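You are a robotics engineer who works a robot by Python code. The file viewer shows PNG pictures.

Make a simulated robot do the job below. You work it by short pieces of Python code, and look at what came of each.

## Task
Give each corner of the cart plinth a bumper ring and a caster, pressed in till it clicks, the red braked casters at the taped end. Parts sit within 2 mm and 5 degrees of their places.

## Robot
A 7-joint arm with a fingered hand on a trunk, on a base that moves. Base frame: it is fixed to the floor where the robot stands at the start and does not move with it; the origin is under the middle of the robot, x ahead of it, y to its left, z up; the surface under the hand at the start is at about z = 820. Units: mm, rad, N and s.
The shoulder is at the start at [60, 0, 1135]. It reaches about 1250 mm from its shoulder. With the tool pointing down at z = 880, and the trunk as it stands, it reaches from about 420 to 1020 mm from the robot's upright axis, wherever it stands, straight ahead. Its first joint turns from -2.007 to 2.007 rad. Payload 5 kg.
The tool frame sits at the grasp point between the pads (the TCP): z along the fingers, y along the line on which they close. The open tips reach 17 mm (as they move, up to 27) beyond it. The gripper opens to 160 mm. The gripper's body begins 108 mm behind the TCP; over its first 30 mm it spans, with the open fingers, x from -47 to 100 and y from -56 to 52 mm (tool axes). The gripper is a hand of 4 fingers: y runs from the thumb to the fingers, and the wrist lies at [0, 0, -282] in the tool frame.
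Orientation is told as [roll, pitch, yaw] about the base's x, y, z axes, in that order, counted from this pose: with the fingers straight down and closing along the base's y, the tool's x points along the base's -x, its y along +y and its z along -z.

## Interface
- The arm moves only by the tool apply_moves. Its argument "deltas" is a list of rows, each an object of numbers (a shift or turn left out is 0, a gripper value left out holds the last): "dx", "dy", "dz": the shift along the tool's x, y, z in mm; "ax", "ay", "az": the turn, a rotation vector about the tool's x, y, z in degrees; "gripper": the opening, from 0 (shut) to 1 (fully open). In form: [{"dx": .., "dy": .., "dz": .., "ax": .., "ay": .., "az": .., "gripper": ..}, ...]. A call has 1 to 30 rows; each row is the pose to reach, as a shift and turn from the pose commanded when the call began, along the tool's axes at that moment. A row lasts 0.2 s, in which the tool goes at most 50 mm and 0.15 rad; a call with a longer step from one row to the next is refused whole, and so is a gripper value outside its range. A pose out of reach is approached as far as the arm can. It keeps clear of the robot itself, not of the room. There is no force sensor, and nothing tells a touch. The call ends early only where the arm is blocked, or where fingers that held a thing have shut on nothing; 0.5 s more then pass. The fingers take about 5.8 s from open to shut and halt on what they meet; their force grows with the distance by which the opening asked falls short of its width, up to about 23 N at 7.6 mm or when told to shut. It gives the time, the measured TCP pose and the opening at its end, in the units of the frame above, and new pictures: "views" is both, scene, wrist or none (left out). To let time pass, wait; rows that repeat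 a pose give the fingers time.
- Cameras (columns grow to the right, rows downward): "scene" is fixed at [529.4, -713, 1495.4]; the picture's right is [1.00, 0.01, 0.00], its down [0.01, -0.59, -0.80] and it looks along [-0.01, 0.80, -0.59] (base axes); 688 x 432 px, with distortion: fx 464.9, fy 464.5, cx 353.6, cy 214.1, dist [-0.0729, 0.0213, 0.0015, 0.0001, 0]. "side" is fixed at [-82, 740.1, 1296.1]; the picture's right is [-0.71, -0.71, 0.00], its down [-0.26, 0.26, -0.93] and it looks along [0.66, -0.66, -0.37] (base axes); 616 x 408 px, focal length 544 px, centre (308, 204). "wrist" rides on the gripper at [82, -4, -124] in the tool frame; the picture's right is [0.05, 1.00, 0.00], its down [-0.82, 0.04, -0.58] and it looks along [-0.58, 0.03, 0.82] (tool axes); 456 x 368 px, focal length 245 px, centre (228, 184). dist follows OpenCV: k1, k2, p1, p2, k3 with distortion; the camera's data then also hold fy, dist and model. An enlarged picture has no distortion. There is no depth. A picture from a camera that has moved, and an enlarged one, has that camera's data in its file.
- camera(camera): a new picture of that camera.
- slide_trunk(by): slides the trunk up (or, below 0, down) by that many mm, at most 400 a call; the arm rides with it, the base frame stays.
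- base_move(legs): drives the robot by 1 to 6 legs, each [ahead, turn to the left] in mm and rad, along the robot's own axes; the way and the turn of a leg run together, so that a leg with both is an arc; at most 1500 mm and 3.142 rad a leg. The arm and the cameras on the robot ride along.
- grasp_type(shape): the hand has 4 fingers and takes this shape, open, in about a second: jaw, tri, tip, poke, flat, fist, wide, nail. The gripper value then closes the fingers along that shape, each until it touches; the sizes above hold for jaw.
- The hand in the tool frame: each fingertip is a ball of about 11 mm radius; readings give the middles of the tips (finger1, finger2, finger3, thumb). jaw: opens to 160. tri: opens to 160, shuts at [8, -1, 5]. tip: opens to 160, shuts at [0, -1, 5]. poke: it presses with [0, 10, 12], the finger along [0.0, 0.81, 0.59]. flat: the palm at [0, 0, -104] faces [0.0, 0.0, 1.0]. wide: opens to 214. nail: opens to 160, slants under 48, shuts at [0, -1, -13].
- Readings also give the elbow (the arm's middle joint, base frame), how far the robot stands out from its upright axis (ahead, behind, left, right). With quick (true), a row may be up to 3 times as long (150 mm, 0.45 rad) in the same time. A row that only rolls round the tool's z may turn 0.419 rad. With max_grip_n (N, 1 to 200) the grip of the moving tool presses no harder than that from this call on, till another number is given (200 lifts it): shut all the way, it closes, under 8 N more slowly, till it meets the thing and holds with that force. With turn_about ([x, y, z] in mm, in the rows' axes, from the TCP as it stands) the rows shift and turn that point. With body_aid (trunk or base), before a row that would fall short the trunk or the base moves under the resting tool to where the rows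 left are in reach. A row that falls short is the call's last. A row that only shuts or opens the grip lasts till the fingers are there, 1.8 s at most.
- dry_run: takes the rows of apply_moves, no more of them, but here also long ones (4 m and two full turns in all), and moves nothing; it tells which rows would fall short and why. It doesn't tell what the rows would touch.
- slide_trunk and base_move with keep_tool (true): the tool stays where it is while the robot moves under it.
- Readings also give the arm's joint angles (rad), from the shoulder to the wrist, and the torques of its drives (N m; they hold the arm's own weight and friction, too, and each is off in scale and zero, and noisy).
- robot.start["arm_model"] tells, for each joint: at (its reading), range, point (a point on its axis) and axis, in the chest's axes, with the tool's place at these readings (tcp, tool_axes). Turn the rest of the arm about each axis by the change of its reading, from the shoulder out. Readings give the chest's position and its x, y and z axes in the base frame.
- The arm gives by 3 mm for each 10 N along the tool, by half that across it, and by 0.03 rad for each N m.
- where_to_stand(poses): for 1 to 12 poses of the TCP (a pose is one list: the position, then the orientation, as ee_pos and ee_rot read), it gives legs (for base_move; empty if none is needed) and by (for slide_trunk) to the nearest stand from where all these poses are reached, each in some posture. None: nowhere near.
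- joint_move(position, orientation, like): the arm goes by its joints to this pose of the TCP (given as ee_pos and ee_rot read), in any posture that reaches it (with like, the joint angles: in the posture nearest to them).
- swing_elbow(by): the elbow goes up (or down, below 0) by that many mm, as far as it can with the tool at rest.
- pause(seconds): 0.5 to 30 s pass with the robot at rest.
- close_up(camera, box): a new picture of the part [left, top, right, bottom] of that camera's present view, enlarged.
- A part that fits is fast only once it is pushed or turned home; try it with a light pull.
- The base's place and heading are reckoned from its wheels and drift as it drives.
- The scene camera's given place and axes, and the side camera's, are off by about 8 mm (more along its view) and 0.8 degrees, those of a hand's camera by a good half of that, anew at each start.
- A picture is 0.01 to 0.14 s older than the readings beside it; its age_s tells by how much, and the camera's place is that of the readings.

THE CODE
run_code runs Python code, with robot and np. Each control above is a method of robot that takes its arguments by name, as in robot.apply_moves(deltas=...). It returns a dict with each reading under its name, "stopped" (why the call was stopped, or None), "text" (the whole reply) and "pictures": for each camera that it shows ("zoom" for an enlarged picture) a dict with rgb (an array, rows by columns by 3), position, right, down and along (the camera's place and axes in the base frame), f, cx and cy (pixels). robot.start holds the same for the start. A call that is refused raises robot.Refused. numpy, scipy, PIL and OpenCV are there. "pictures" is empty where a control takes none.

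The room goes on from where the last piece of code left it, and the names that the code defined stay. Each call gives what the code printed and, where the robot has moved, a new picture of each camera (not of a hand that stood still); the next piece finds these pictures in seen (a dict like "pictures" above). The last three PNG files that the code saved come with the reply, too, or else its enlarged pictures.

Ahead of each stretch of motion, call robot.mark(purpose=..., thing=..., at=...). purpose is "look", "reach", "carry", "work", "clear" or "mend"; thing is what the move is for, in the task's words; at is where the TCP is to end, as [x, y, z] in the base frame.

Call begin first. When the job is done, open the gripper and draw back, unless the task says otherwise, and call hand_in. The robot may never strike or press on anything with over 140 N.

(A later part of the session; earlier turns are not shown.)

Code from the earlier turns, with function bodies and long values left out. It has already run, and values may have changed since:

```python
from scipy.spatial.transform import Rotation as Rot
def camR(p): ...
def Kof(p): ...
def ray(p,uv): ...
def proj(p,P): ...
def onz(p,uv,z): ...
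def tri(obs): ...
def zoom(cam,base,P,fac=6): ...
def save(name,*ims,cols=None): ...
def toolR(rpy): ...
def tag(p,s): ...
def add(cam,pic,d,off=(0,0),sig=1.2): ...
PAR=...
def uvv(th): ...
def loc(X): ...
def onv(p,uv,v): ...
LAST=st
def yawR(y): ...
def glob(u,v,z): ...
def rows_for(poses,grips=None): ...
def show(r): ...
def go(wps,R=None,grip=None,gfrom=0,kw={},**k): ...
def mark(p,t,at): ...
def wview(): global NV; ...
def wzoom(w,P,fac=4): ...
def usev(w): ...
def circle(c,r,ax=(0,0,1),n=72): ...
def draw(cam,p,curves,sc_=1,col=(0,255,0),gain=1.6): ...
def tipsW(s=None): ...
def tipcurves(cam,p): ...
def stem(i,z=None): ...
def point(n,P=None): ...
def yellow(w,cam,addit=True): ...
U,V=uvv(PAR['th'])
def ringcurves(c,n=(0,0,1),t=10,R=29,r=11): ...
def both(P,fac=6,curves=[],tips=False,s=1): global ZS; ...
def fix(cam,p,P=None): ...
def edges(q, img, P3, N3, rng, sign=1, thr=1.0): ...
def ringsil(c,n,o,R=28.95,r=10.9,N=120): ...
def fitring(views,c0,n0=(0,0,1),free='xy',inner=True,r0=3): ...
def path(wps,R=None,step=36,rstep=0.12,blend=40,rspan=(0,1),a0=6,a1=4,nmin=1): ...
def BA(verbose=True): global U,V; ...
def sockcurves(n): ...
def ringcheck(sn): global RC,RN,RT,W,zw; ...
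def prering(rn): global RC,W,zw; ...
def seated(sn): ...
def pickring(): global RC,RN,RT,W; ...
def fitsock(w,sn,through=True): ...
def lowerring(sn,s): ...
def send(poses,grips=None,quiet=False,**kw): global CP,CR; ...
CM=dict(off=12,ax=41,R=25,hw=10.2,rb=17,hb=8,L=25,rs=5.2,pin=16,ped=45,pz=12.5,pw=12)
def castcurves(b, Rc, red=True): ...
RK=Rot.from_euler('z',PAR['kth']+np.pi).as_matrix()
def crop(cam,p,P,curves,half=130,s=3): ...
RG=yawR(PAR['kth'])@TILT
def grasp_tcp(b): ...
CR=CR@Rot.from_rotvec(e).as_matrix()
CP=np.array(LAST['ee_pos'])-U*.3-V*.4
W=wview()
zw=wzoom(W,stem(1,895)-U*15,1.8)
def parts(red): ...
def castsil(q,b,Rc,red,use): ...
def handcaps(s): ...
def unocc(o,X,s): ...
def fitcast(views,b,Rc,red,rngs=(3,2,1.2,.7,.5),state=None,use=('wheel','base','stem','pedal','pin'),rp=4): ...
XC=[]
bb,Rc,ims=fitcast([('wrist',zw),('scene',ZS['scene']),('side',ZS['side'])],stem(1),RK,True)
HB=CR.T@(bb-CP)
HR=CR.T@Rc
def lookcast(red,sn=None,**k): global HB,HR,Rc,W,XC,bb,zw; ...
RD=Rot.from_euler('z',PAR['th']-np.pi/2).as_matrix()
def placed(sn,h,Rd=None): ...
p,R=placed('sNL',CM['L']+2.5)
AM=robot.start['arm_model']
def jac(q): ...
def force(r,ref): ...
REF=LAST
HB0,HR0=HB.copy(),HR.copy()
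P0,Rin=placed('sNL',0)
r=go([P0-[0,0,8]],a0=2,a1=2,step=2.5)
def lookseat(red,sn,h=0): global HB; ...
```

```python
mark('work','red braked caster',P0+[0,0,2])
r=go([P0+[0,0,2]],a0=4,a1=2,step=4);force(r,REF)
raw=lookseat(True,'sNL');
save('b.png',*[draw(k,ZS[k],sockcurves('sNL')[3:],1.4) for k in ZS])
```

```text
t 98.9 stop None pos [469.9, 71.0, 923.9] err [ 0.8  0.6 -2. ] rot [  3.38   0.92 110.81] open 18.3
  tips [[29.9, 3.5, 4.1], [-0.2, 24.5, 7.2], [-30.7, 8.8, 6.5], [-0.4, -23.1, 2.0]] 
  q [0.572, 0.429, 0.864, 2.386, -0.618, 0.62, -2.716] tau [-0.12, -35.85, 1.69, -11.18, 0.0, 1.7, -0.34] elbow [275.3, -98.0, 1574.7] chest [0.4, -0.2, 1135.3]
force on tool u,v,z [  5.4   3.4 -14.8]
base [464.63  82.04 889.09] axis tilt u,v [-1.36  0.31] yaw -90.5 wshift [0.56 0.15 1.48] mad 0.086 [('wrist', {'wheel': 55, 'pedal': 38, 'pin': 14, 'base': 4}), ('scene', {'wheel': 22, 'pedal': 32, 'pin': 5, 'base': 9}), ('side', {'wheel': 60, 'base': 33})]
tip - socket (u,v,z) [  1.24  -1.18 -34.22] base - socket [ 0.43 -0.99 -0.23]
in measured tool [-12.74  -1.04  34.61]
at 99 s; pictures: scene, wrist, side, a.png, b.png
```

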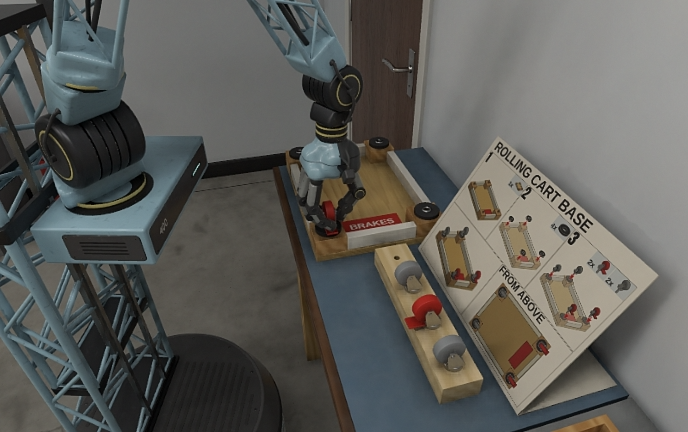

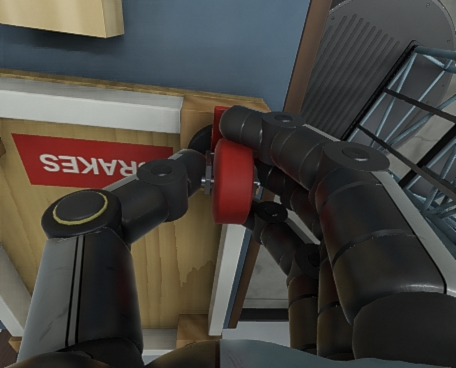

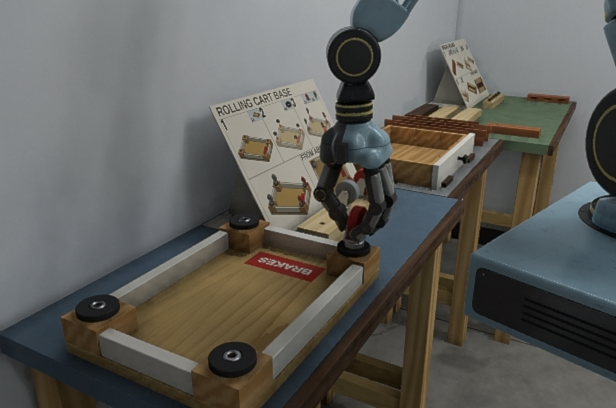

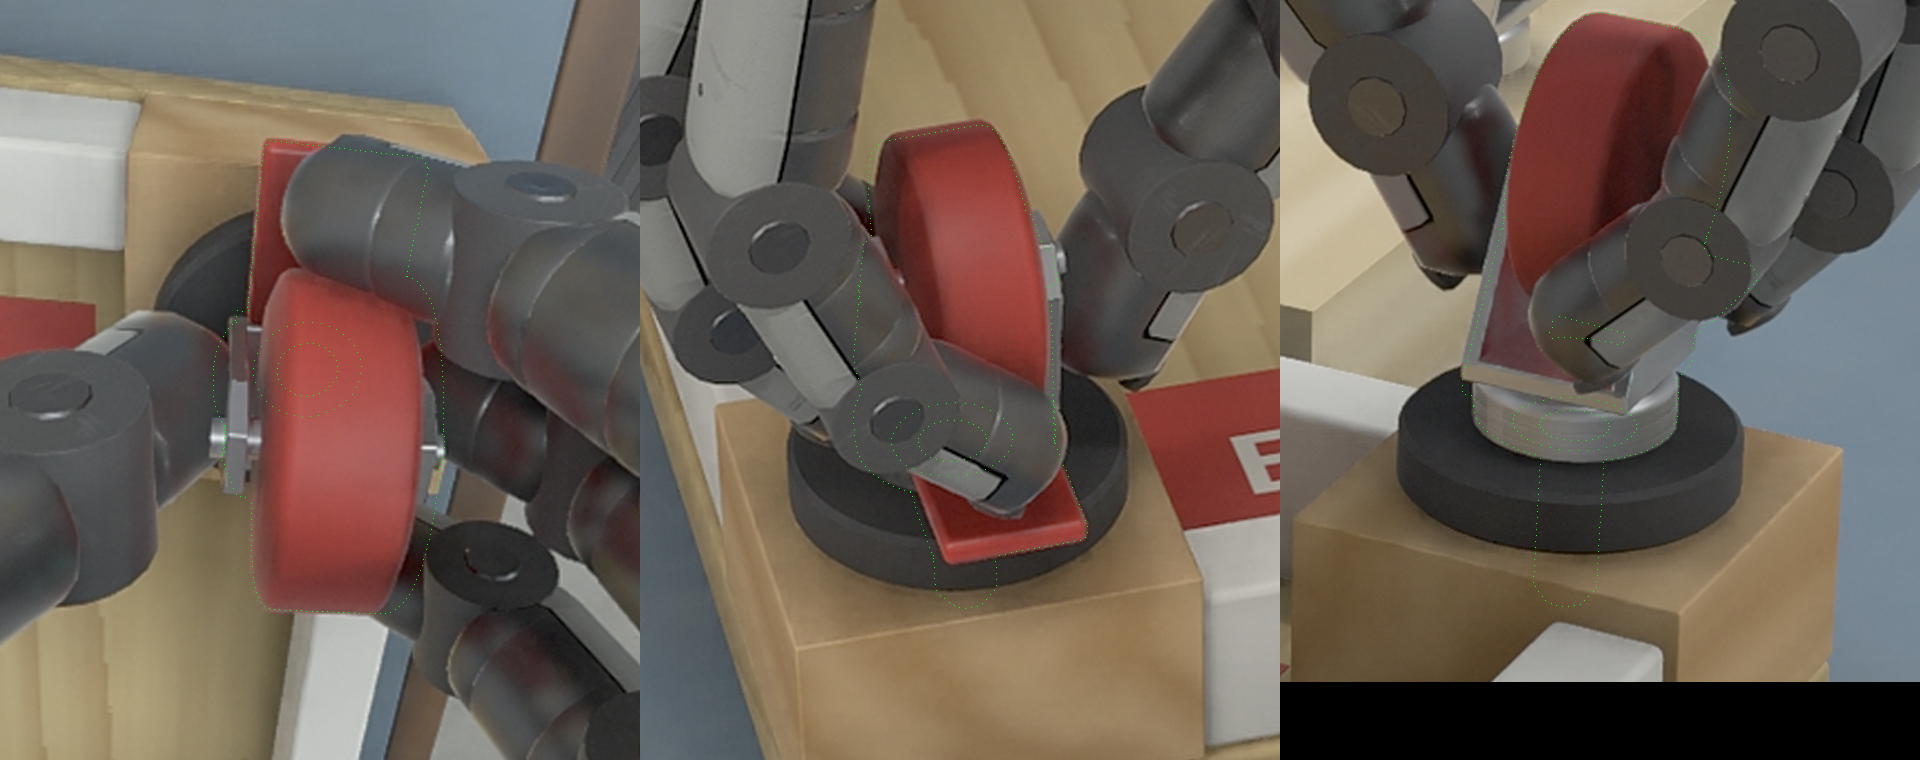

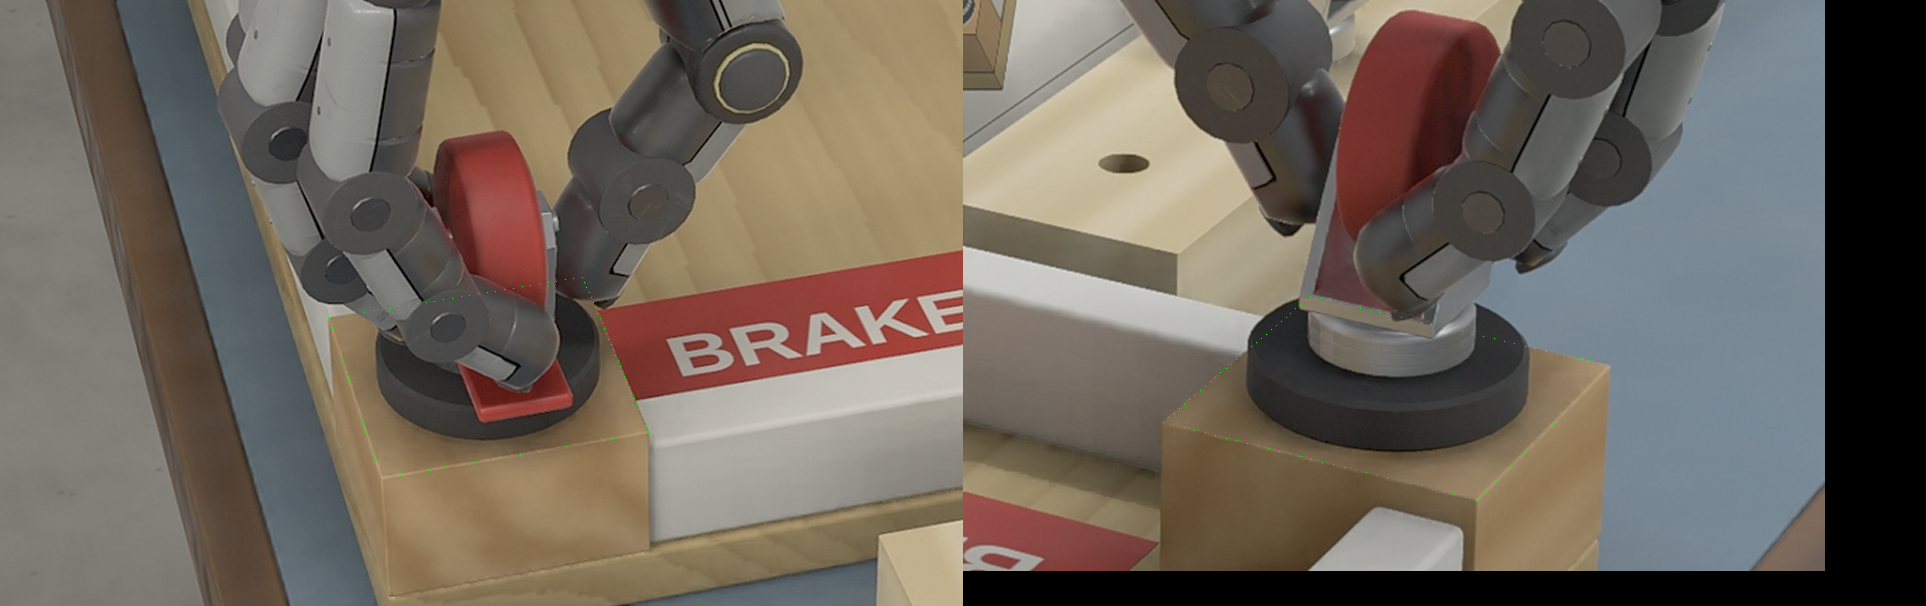

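```python
ZP=dict(ZS)
mark('work','red braked caster',P0+[0,0,4])
r=go([P0+[0,0,4]+U*.8],a0=4,a1=4,step=4);force(r,REF)
raw=lookseat(True,'sNL');
save('b.png',*[draw(k,ZS[k],sockcurves('sNL')[3:],1.4) for k in ZS])
```

```text
t 99.8 stop None pos [469.8, 71.9, 929.1] err [-0.   1.3  1.2] rot [  3.5    0.8  110.87] open 17.9
  tips [[29.9, 3.5, 4.1], [-0.2, 24.5, 7.2], [-30.7, 8.8, 6.5], [-0.4, -23.1, 2.0]] 
  q [0.583, 0.421, 0.876, 2.382, -0.604, 0.632, -2.73] tau [-0.63, -32.28, 1.24, -10.44, -0.11, 0.82, -0.2] elbow [268.5, -99.5, 1578.4] chest [0.3, -0.3, 1135.7]
force on tool u,v,z [ 2.8  2.4 -3.8]
base [461.77  81.33 892.92] axis tilt u,v [1.81 2.11] yaw -88.9 wshift [ 1.55  0.83 -0.44] mad 0.07 [('wrist', {'wheel': 57, 'pedal': 39, 'pin': 11, 'base': 8}), ('scene', {'wheel': 33, 'pedal': 25, 'pin': 3, 'base': 4}), ('side', {'wheel': 38, 'base': 14})]
tip - socket (u,v,z) [ -3.58  -2.12 -30.37] base - socket [-2.51 -0.87  3.59]
in measured tool [-12.18   1.94  36.2 ]
at 100 s; pictures: scene, wrist, side, a.png, b.png
```

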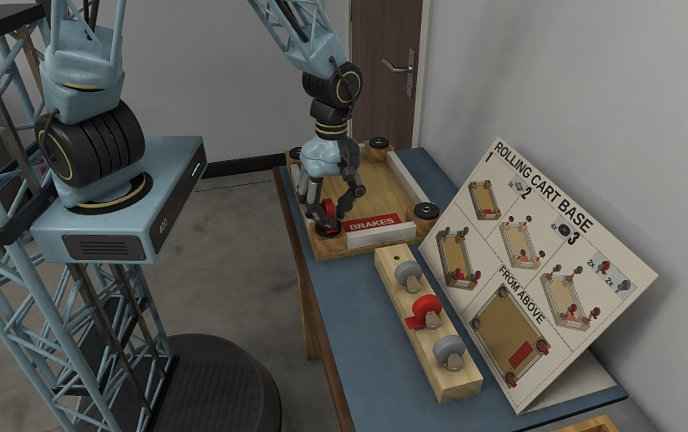

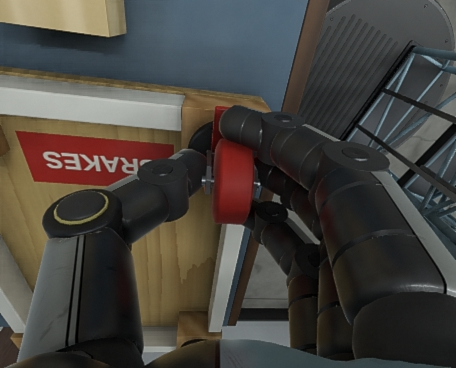

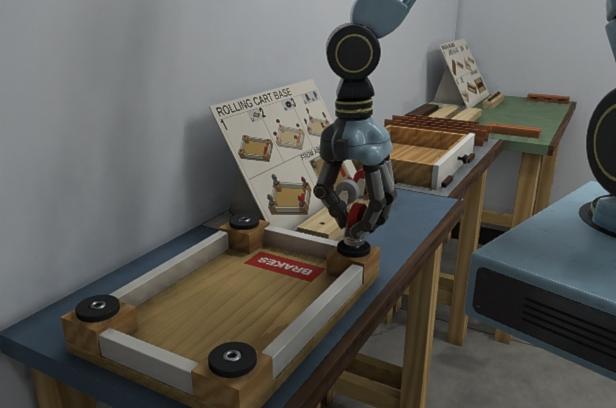

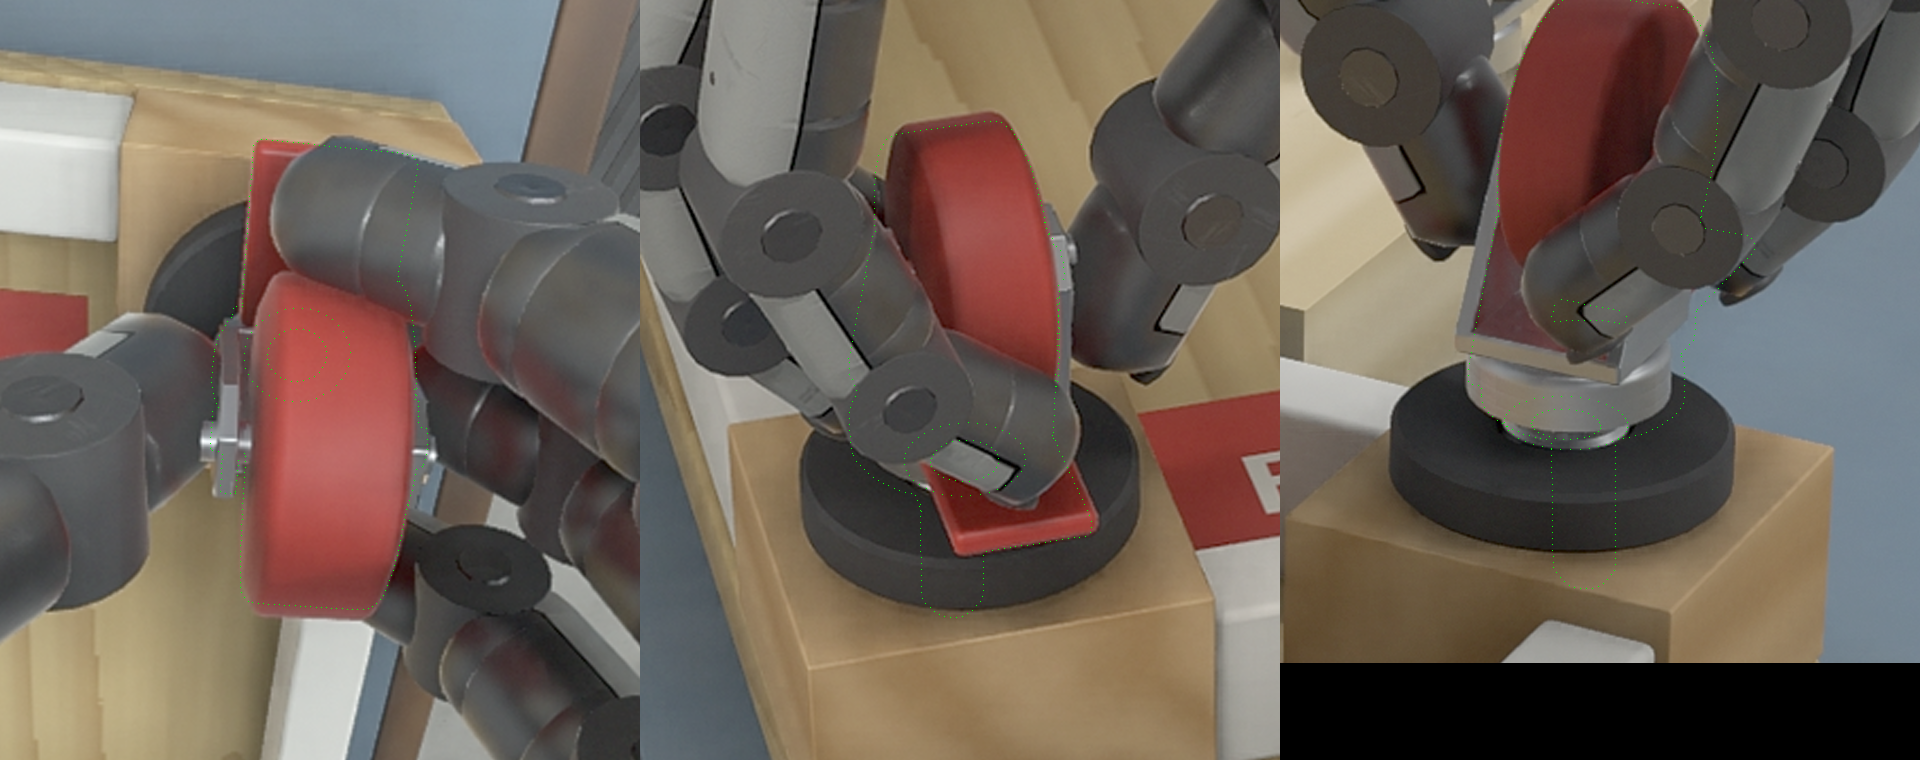

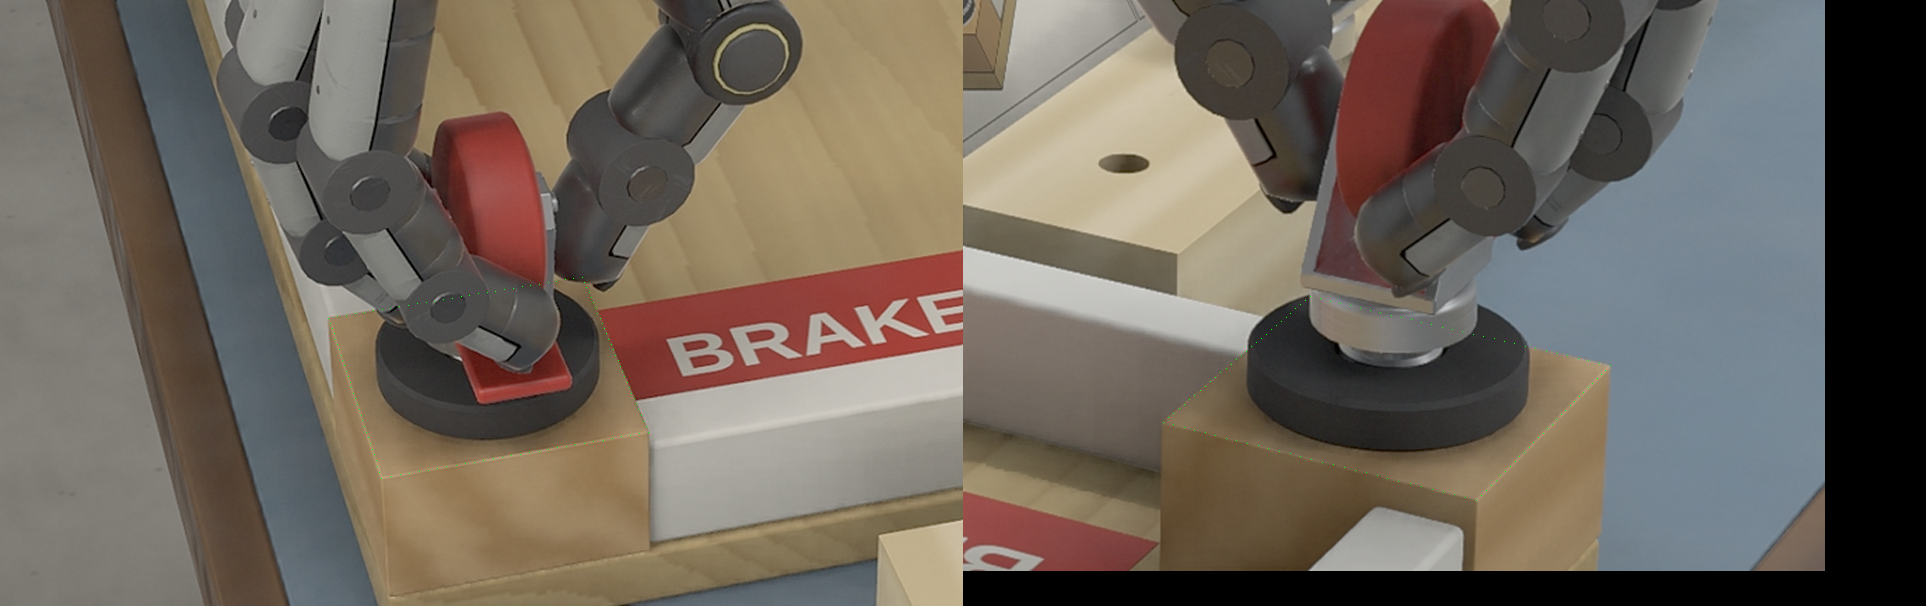

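```python
HR=HR0.copy(); lookseat(True,'sNL',6)
tgt=CP+[0,0,CM['L']+3-(bb[2]-PAR['zs'])]+U*.8
mark('mend','red braked caster',tgt)
r=go([tgt],a0=4,a1=3,step=7)
lookcast(True,'sNL');
```

```text
base [463.84  82.48 894.61] axis tilt u,v [-0.64  0.08] yaw -90.2 wshift [0.58 0.61 1.14] mad 0.076 [('wrist', {'wheel': 50, 'pedal': 38, 'pin': 12, 'base': 6}), ('scene', {'wheel': 28, 'pedal': 28, 'pin': 6, 'base': 10}), ('side', {'wheel': 59, 'base': 29})]
tip - socket (u,v,z) [  0.18  -0.39 -28.71] base - socket [-0.2  -0.35  5.29]
in measured tool [-12.49  -0.29  34.36]
t 101.4 stop None pos [469.0, 71.8, 961.2] err [-1.6  0.9  1.6] rot [  3.55   1.03 110.92] open 17.9
  tips [[29.9, 3.5, 4.1], [-0.2, 24.5, 7.2], [-30.7, 8.8, 6.5], [-0.4, -23.1, 2.0]] 
  q [0.656, 0.363, 0.956, 2.363, -0.511, 0.691, -2.81] tau [-2.31, -27.29, 2.18, -12.82, 0.36, -0.01, -0.28] elbow [240.1, -91.0, 1590.5] chest [-0.1, -0.4, 1135.6]
base [463.92  82.96 925.26] axis tilt u,v [0.34 0.16] yaw -89.8 wshift [-1.16  0.72  1.55] mad 0.072 [('wrist', {'wheel': 47, 'pedal': 33, 'pin': 7, 'base': 5}), ('scene', {'stem': 32, 'base': 15, 'pedal': 29, 'wheel': 44, 'pin': 5}), ('side', {'wheel': 58, 'stem': 54, 'base': 36})]
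tip - socket (u,v,z) [-0.19 -0.01  1.93] base - socket [ 0.01  0.09 35.93]
in measured tool [-12.88  -1.45  35.7 ]
at 101 s; pictures: scene, wrist, side, a.png
```

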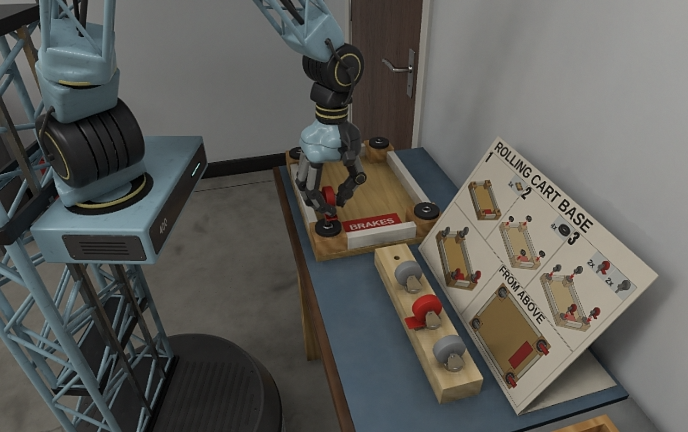

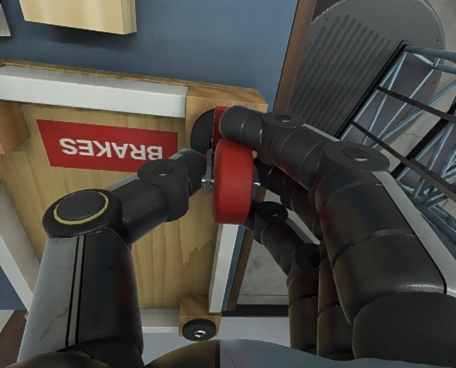

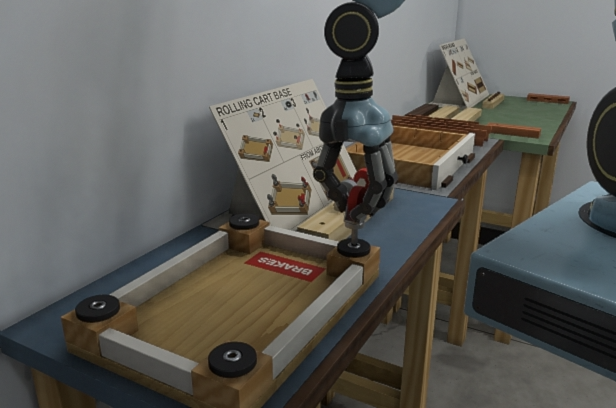

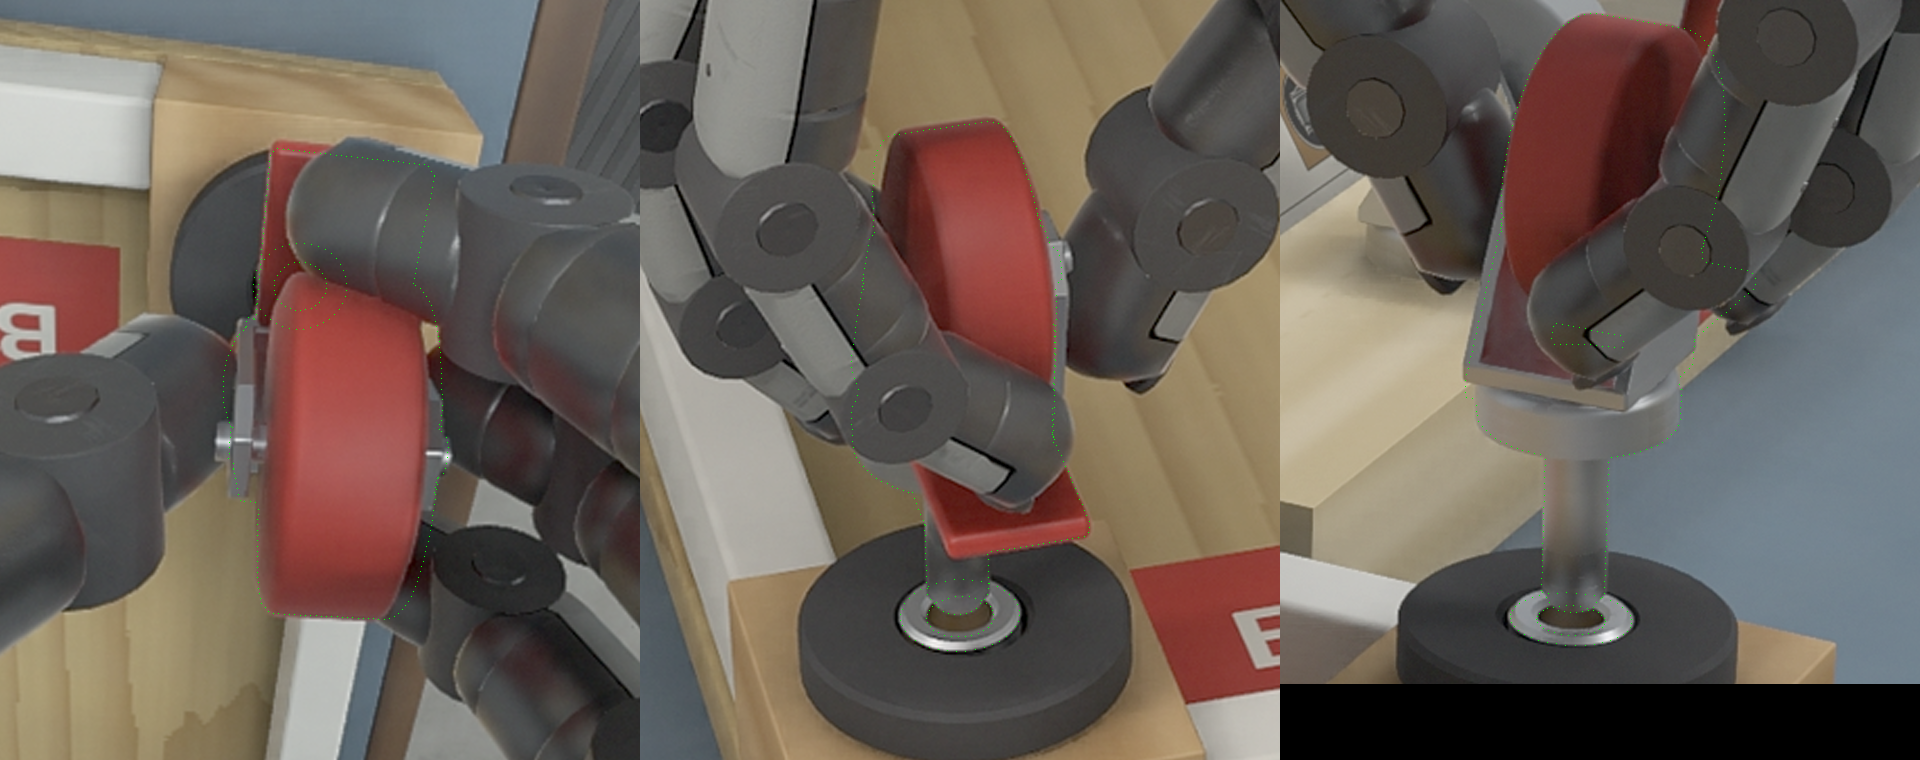

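```python
REF=LAST;HB0,HR0=HB.copy(),HR.copy()
P0,Rin=placed('sNL',0)
mark('work','red braked caster',P0-[0,0,9])
ps=path([P0,P0-[0,0,9]+U*.6],Rin,a0=3,a1=1.2,step=5,blend=1,rspan=(0,.2));r=send(ps+[ps[-1]]);force(r,REF)
lookseat(True,'sNL');
```

```text
t 104.1 stop None pos [468.9, 71.9, 923.0] err [-2.1  1.1  8.3] rot [  3.32   0.74 110.92] open 18.5
  tips [[29.9, 3.5, 4.1], [0.0, 24.9, 6.9], [-30.7, 8.8, 6.5], [0.3, -22.0, 2.1]] 
  q [0.572, 0.438, 0.862, 2.382, -0.625, 0.62, -2.714] tau [-0.71, -23.54, -0.71, -5.2, -0.29, -0.42, -0.25] elbow [277.2, -102.0, 1575.0] chest [-0.0, -0.7, 1135.9]
force on tool u,v,z [ 1.3  2.  24.6]
base [461.13  83.95 889.8 ] axis tilt u,v [ 1.41 -2.81] yaw -89.0 wshift [-0.06  1.73  0.28] mad 0.098 [('wrist', {'wheel': 84, 'pedal': 33, 'pin': 7}), ('scene', {'wheel': 47, 'pedal': 20, 'pin': 3, 'base': 8}), ('side', {'wheel': 58, 'base': 17})]
tip - socket (u,v,z) [ -3.23   3.5  -33.47] base - socket [-2.39  1.83  0.48]
in measured tool [-14.47   1.04  33.13]
at 104 s; pictures: scene, wrist, side, a.png
```

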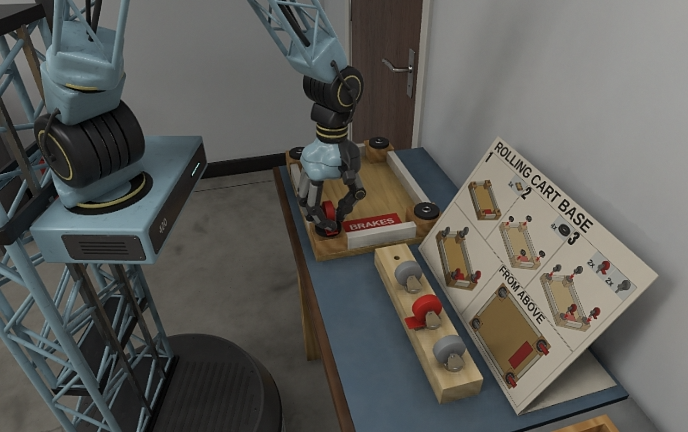

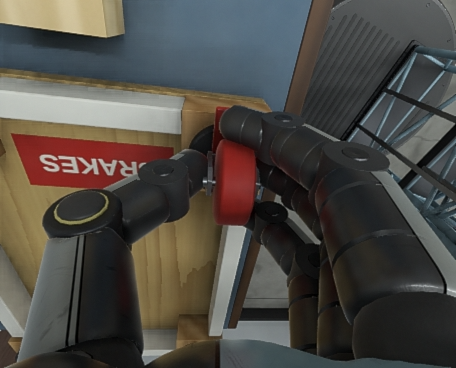

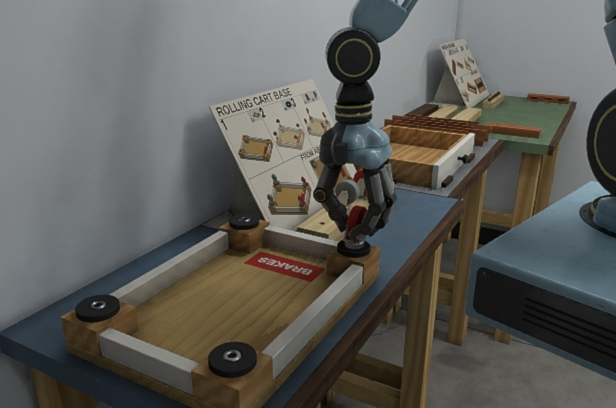

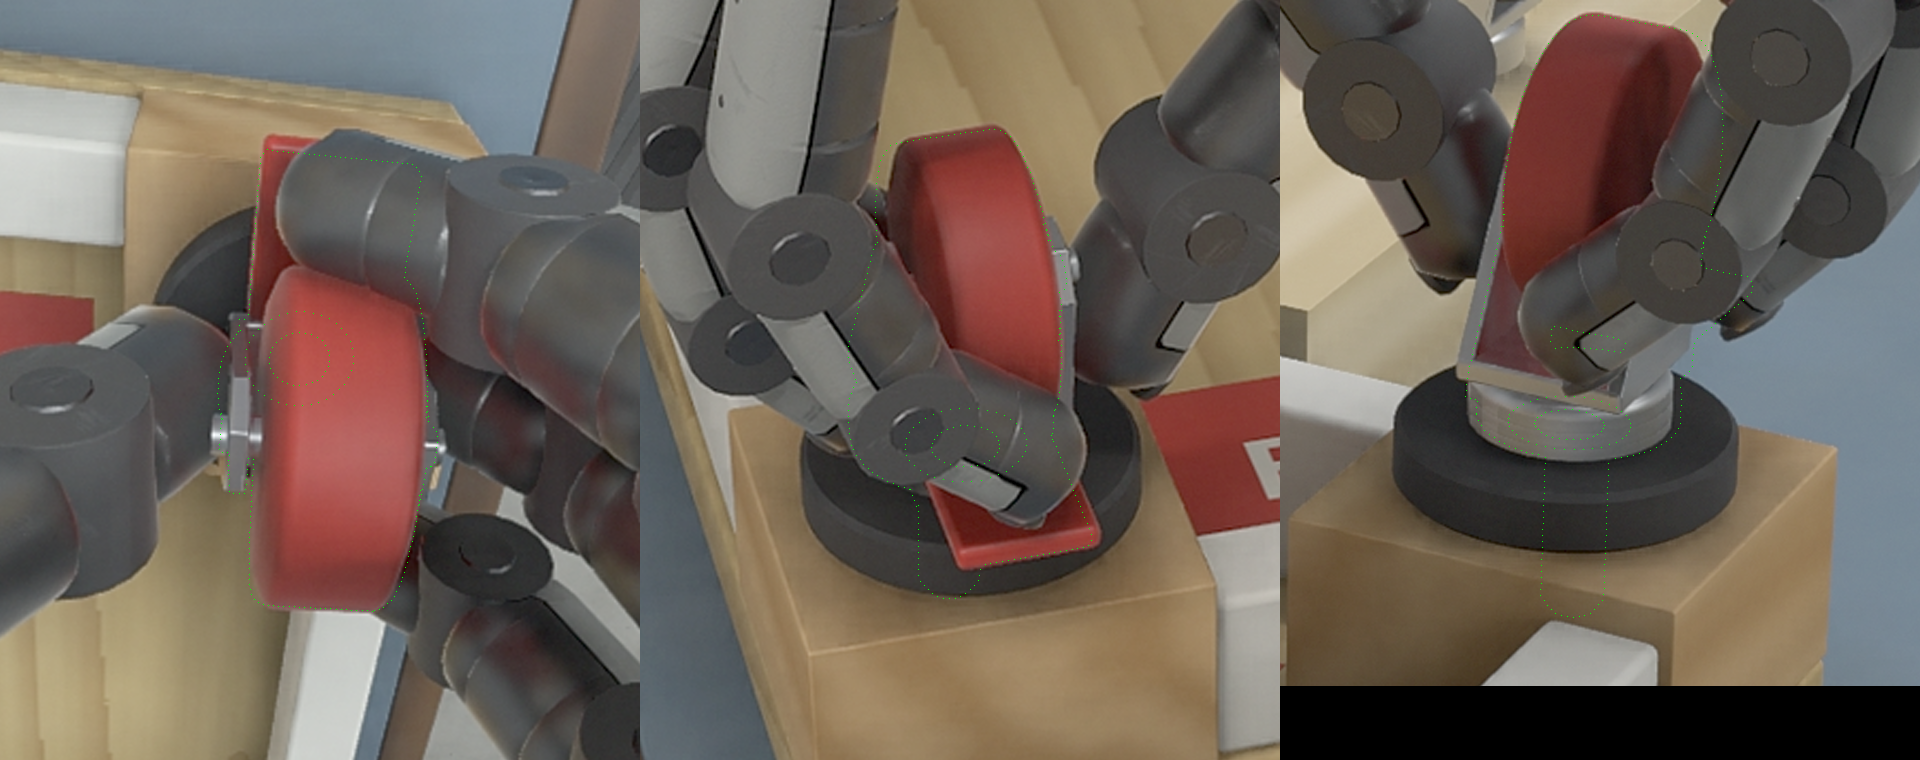

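```python
def lookseat(red,sn,h=-.2):
    global HB,HR
    HB=CR.T@(point(sn)+[0,0,h]-CP);HR=CR.T@RD
    return lookcast(red,sn,rngs=(1.6,1.2,.8,.5,.5),use=('wheel','base','pedal','pin'),rp=1.5)
lookseat(True,'sNL');ZP=dict(ZS)
mark('work','red braked caster',P0+[0,0,1.3])
r=go([P0+[0,0,1.3]+U*.7],a0=4,a1=2,step=4);force(r,REF)
lookseat(True,'sNL')
def cmp(): save('b.png',*[draw('side',z,[]) for z in (ZP['side'],ZS['side'])],np.clip(128+3*(ZS['side']['rgb'].astype(int)-ZP['side']['rgb']),0,255).astype(np.uint8))
cmp()
```

```text
base [462.34  83.17 889.55] axis tilt u,v [ 0.47 -1.73] yaw -89.1 wshift [ 0.1   0.53 -1.44] mad 0.08 [('wrist', {'wheel': 55, 'pedal': 38, 'pin': 9, 'base': 3}), ('scene', {'wheel': 41, 'pedal': 28, 'pin': 6, 'base': 7}), ('side', {'wheel': 59, 'base': 24})]
tip - socket (u,v,z) [ -1.72   1.77 -33.76] base - socket [-1.45  0.74  0.23]
in measured tool [-13.31   0.17  33.34]
t 105.2 stop None pos [470.4, 72.1, 923.2] err [-0.7  1.3 -1.8] rot [  3.27   0.74 110.75] open 17.4
  tips [[29.9, 3.5, 4.1], [0.0, 24.9, 6.9], [-30.7, 8.8, 6.5], [0.4, -23.2, 1.6]] 
  q [0.574, 0.433, 0.866, 2.384, -0.62, 0.621, -2.716] tau [-2.38, -35.85, 3.27, -12.37, 0.29, 0.16, -0.2] elbow [274.0, -100.1, 1575.9] chest [-0.6, 0.6, 1135.9]
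force on tool u,v,z [  2.4   0.1 -12.3]
base [464.    82.6  889.28] axis tilt u,v [-0.92 -0.53] yaw -90.2 wshift [0.38 0.64 1.16] mad 0.074 [('wrist', {'wheel': 58, 'pedal': 37, 'pin': 11, 'base': 6}), ('scene', {'wheel': 22, 'pedal': 30, 'pin': 3, 'base': 10}), ('side', {'wheel': 59, 'base': 31})]
tip - socket (u,v,z) [  0.54   0.04 -34.03] base - socket [-0.01 -0.28 -0.04]
in measured tool [-12.52   0.33  33.83]
at 105 s; pictures: scene, wrist, side, a.png, b.png
```

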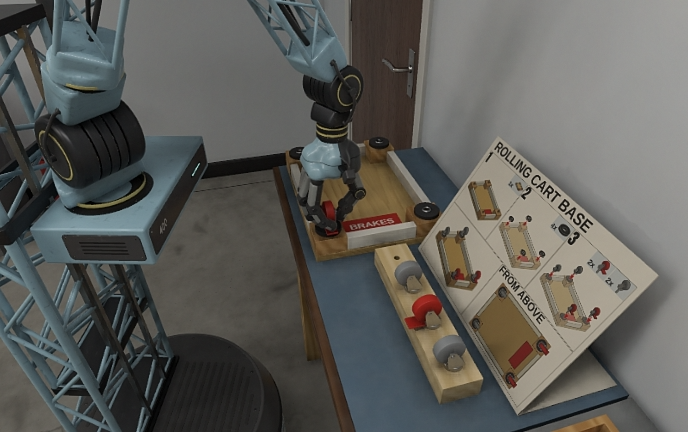

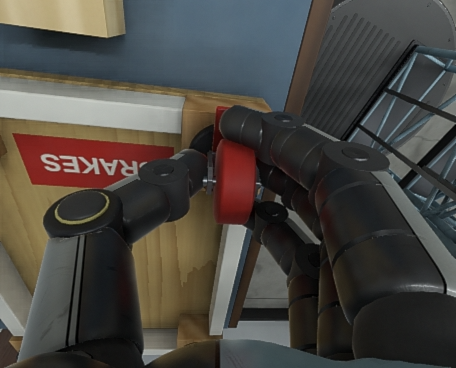

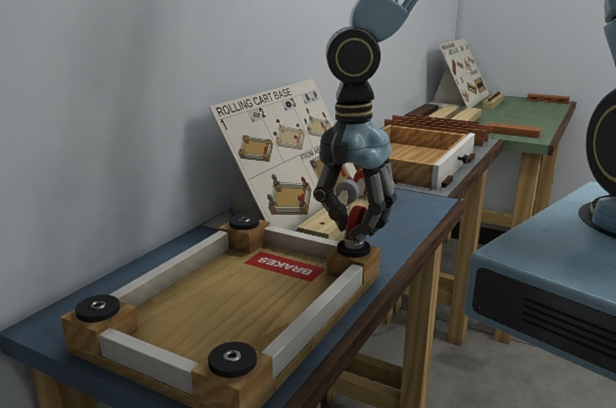

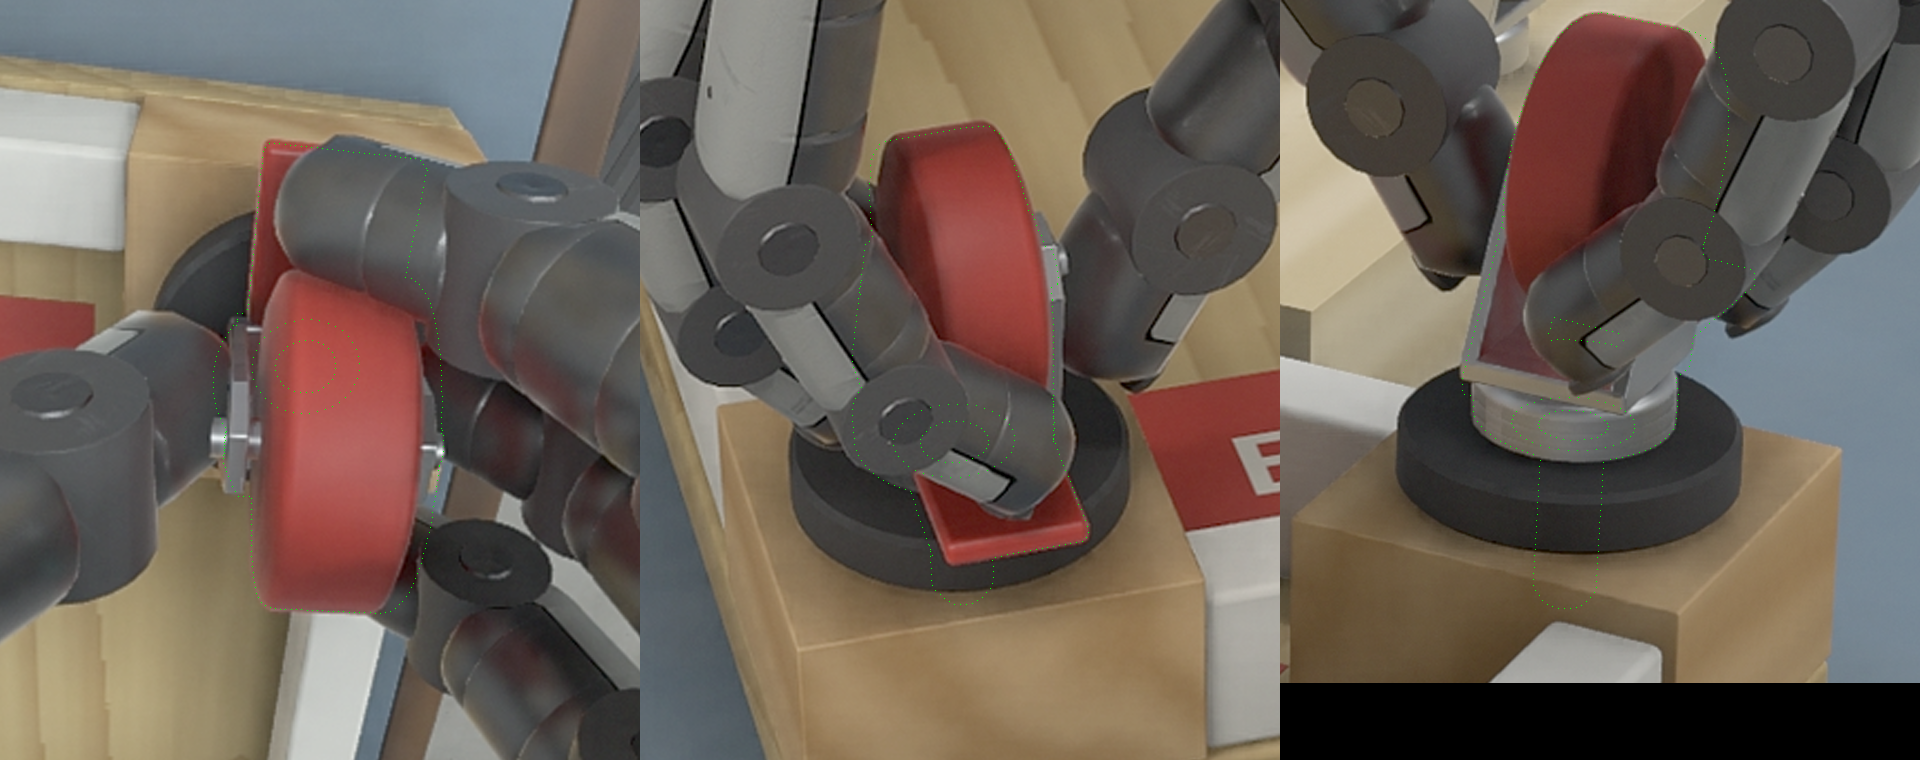

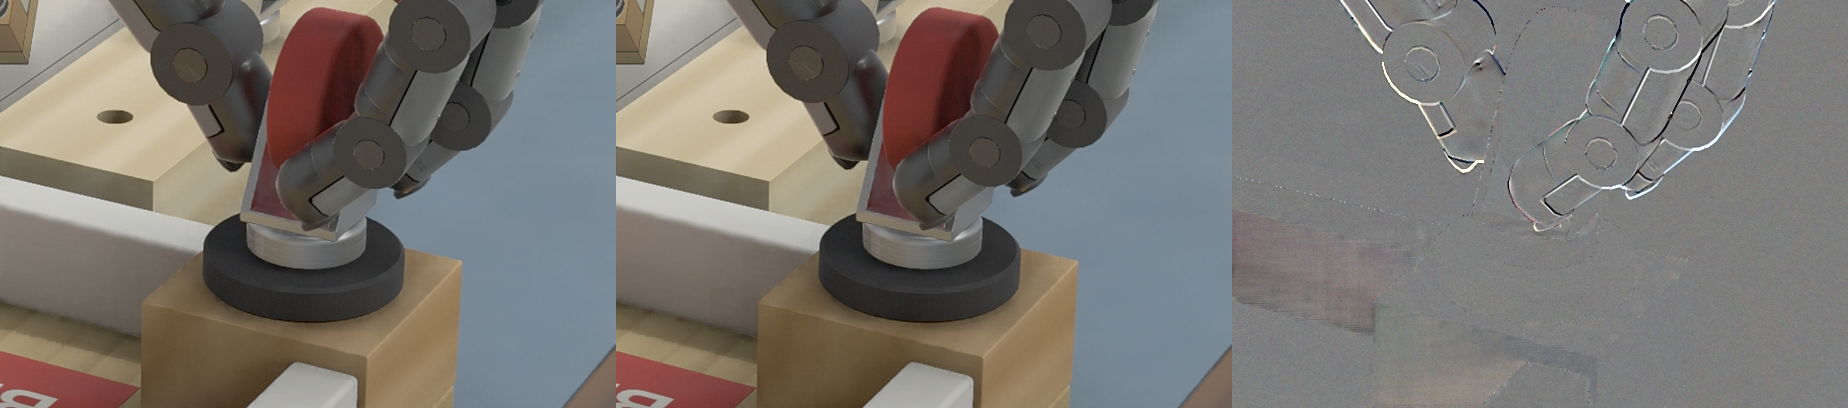

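```python
def release(thing):
    mark('clear',thing,CP+[0,0,60])
    p=CP-[0,0,2.5]; return send([(p,CR),(p,CR)],[None,50/160])
def tocaster(i,red,via=[],zt=1000,**k):
    global W,zw,bb,Rc,XC
    g=grasp_tcp(stem(i)); tgt=np.r_[g[:2],942]
    mark('reach','red braked caster' if red else 'grey caster',g)
    r=go([np.r_[CP[:2],zt]]+via+[np.r_[tgt[:2],zt-10],tgt],RG,**k)
    W=wview();zw=wzoom(W,stem(i,895)-U*15,2.2);XC=[]
    bb,Rc,ims=fitcast([('wrist',zw)],stem(i),RK,red,rngs=(2.5,1.5,1,.5),use=('wheel','pedal','pin'),rp=.3)
    q=fix('wrist',zw); wc=bb+Rc@[12,0,41]; wc=onz(q,proj(q,wc),PAR['kz']+41); bb=wc-RK@[12,0,41]; print('seen - model',bb-stem(i))
    save('a.png',*ims)
def done(red,sn):
    global XC
    XC=sockcurves(sn)[3:];both(point(sn)+[0,0,20],6)
    b,R,ims=fitcast([('scene',ZS['scene']),('side',ZS['side'])],point(sn),RD,red,rngs=(1.5,1,.7,.5),use=('wheel','base','pedal','pin'),rp=2)
    print(sn,'base - socket',loc(b)-loc(point(sn)));return ims
GP=np.array([0.3,-1.4,5.3])
release('red braked caster')
tocaster(2,False,blend=[(35,60),(80,40)],a0=5,a1=3.5,rspan=(.17,.9),rstep=.14)
save('b.png',*done(True,'sNL'))
```

```text
t 107.1 stop None pos [470.8, 71.7, 923.1] err [-0.3  0.9  0.6] rot [  3.55   0.8  110.92] open 53.5
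  tips [[30.3, 36.1, 5.9], [-0.6, 37.2, 5.2], [-29.1, 36.1, 6.0], [0.2, -40.1, 3.5]] 
  q [0.572, 0.435, 0.864, 2.382, -0.623, 0.623, -2.716] tau [-3.05, -31.24, 2.56, -10.15, 0.4, 0.04, -0.21] elbow [275.9, -100.4, 1579.7] chest [-0.8, 0.6, 1136.3]
t 111.8 stop None pos [622.9, -78.2, 942.5] err [-1.1  0.7  0.5] rot [ 2.18  0.   16.39] open 50.7
  tips [[30.4, 34.8, 5.7], [0.1, 36.0, 6.6], [-29.7, 35.8, 7.1], [0.4, -38.0, 4.2]] 
  q [0.579, 0.508, 0.52, 2.032, -0.328, 0.703, -1.714] tau [-1.44, -43.86, 2.31, -13.37, 0.55, -0.31, -0.23] elbow [302.5, -133.1, 1550.4] chest [-0.8, 0.5, 1135.7]
base [635.6  -77.13 861.07] axis tilt u,v [0.01 0.13] yaw -180.0 wshift [ 0.   -0.01 -0.01] mad 0.108 [('wrist', {'wheel': 106, 'pin': 12})]
seen - model [-0.2 -0.4  0. ]
base [463.6   83.12 889.46] axis tilt u,v [-0.84 -1.07] yaw -89.7 wshift [0. 0. 0.] mad 0.081 [('scene', {'wheel': 55, 'pedal': 43, 'pin': 6, 'base': 32}), ('side', {'wheel': 60, 'pedal': 2, 'base': 32})]
sNL base - socket [-0.25  0.34  0.13]
at 112 s; pictures: scene, wrist, side, a.png, b.png
```

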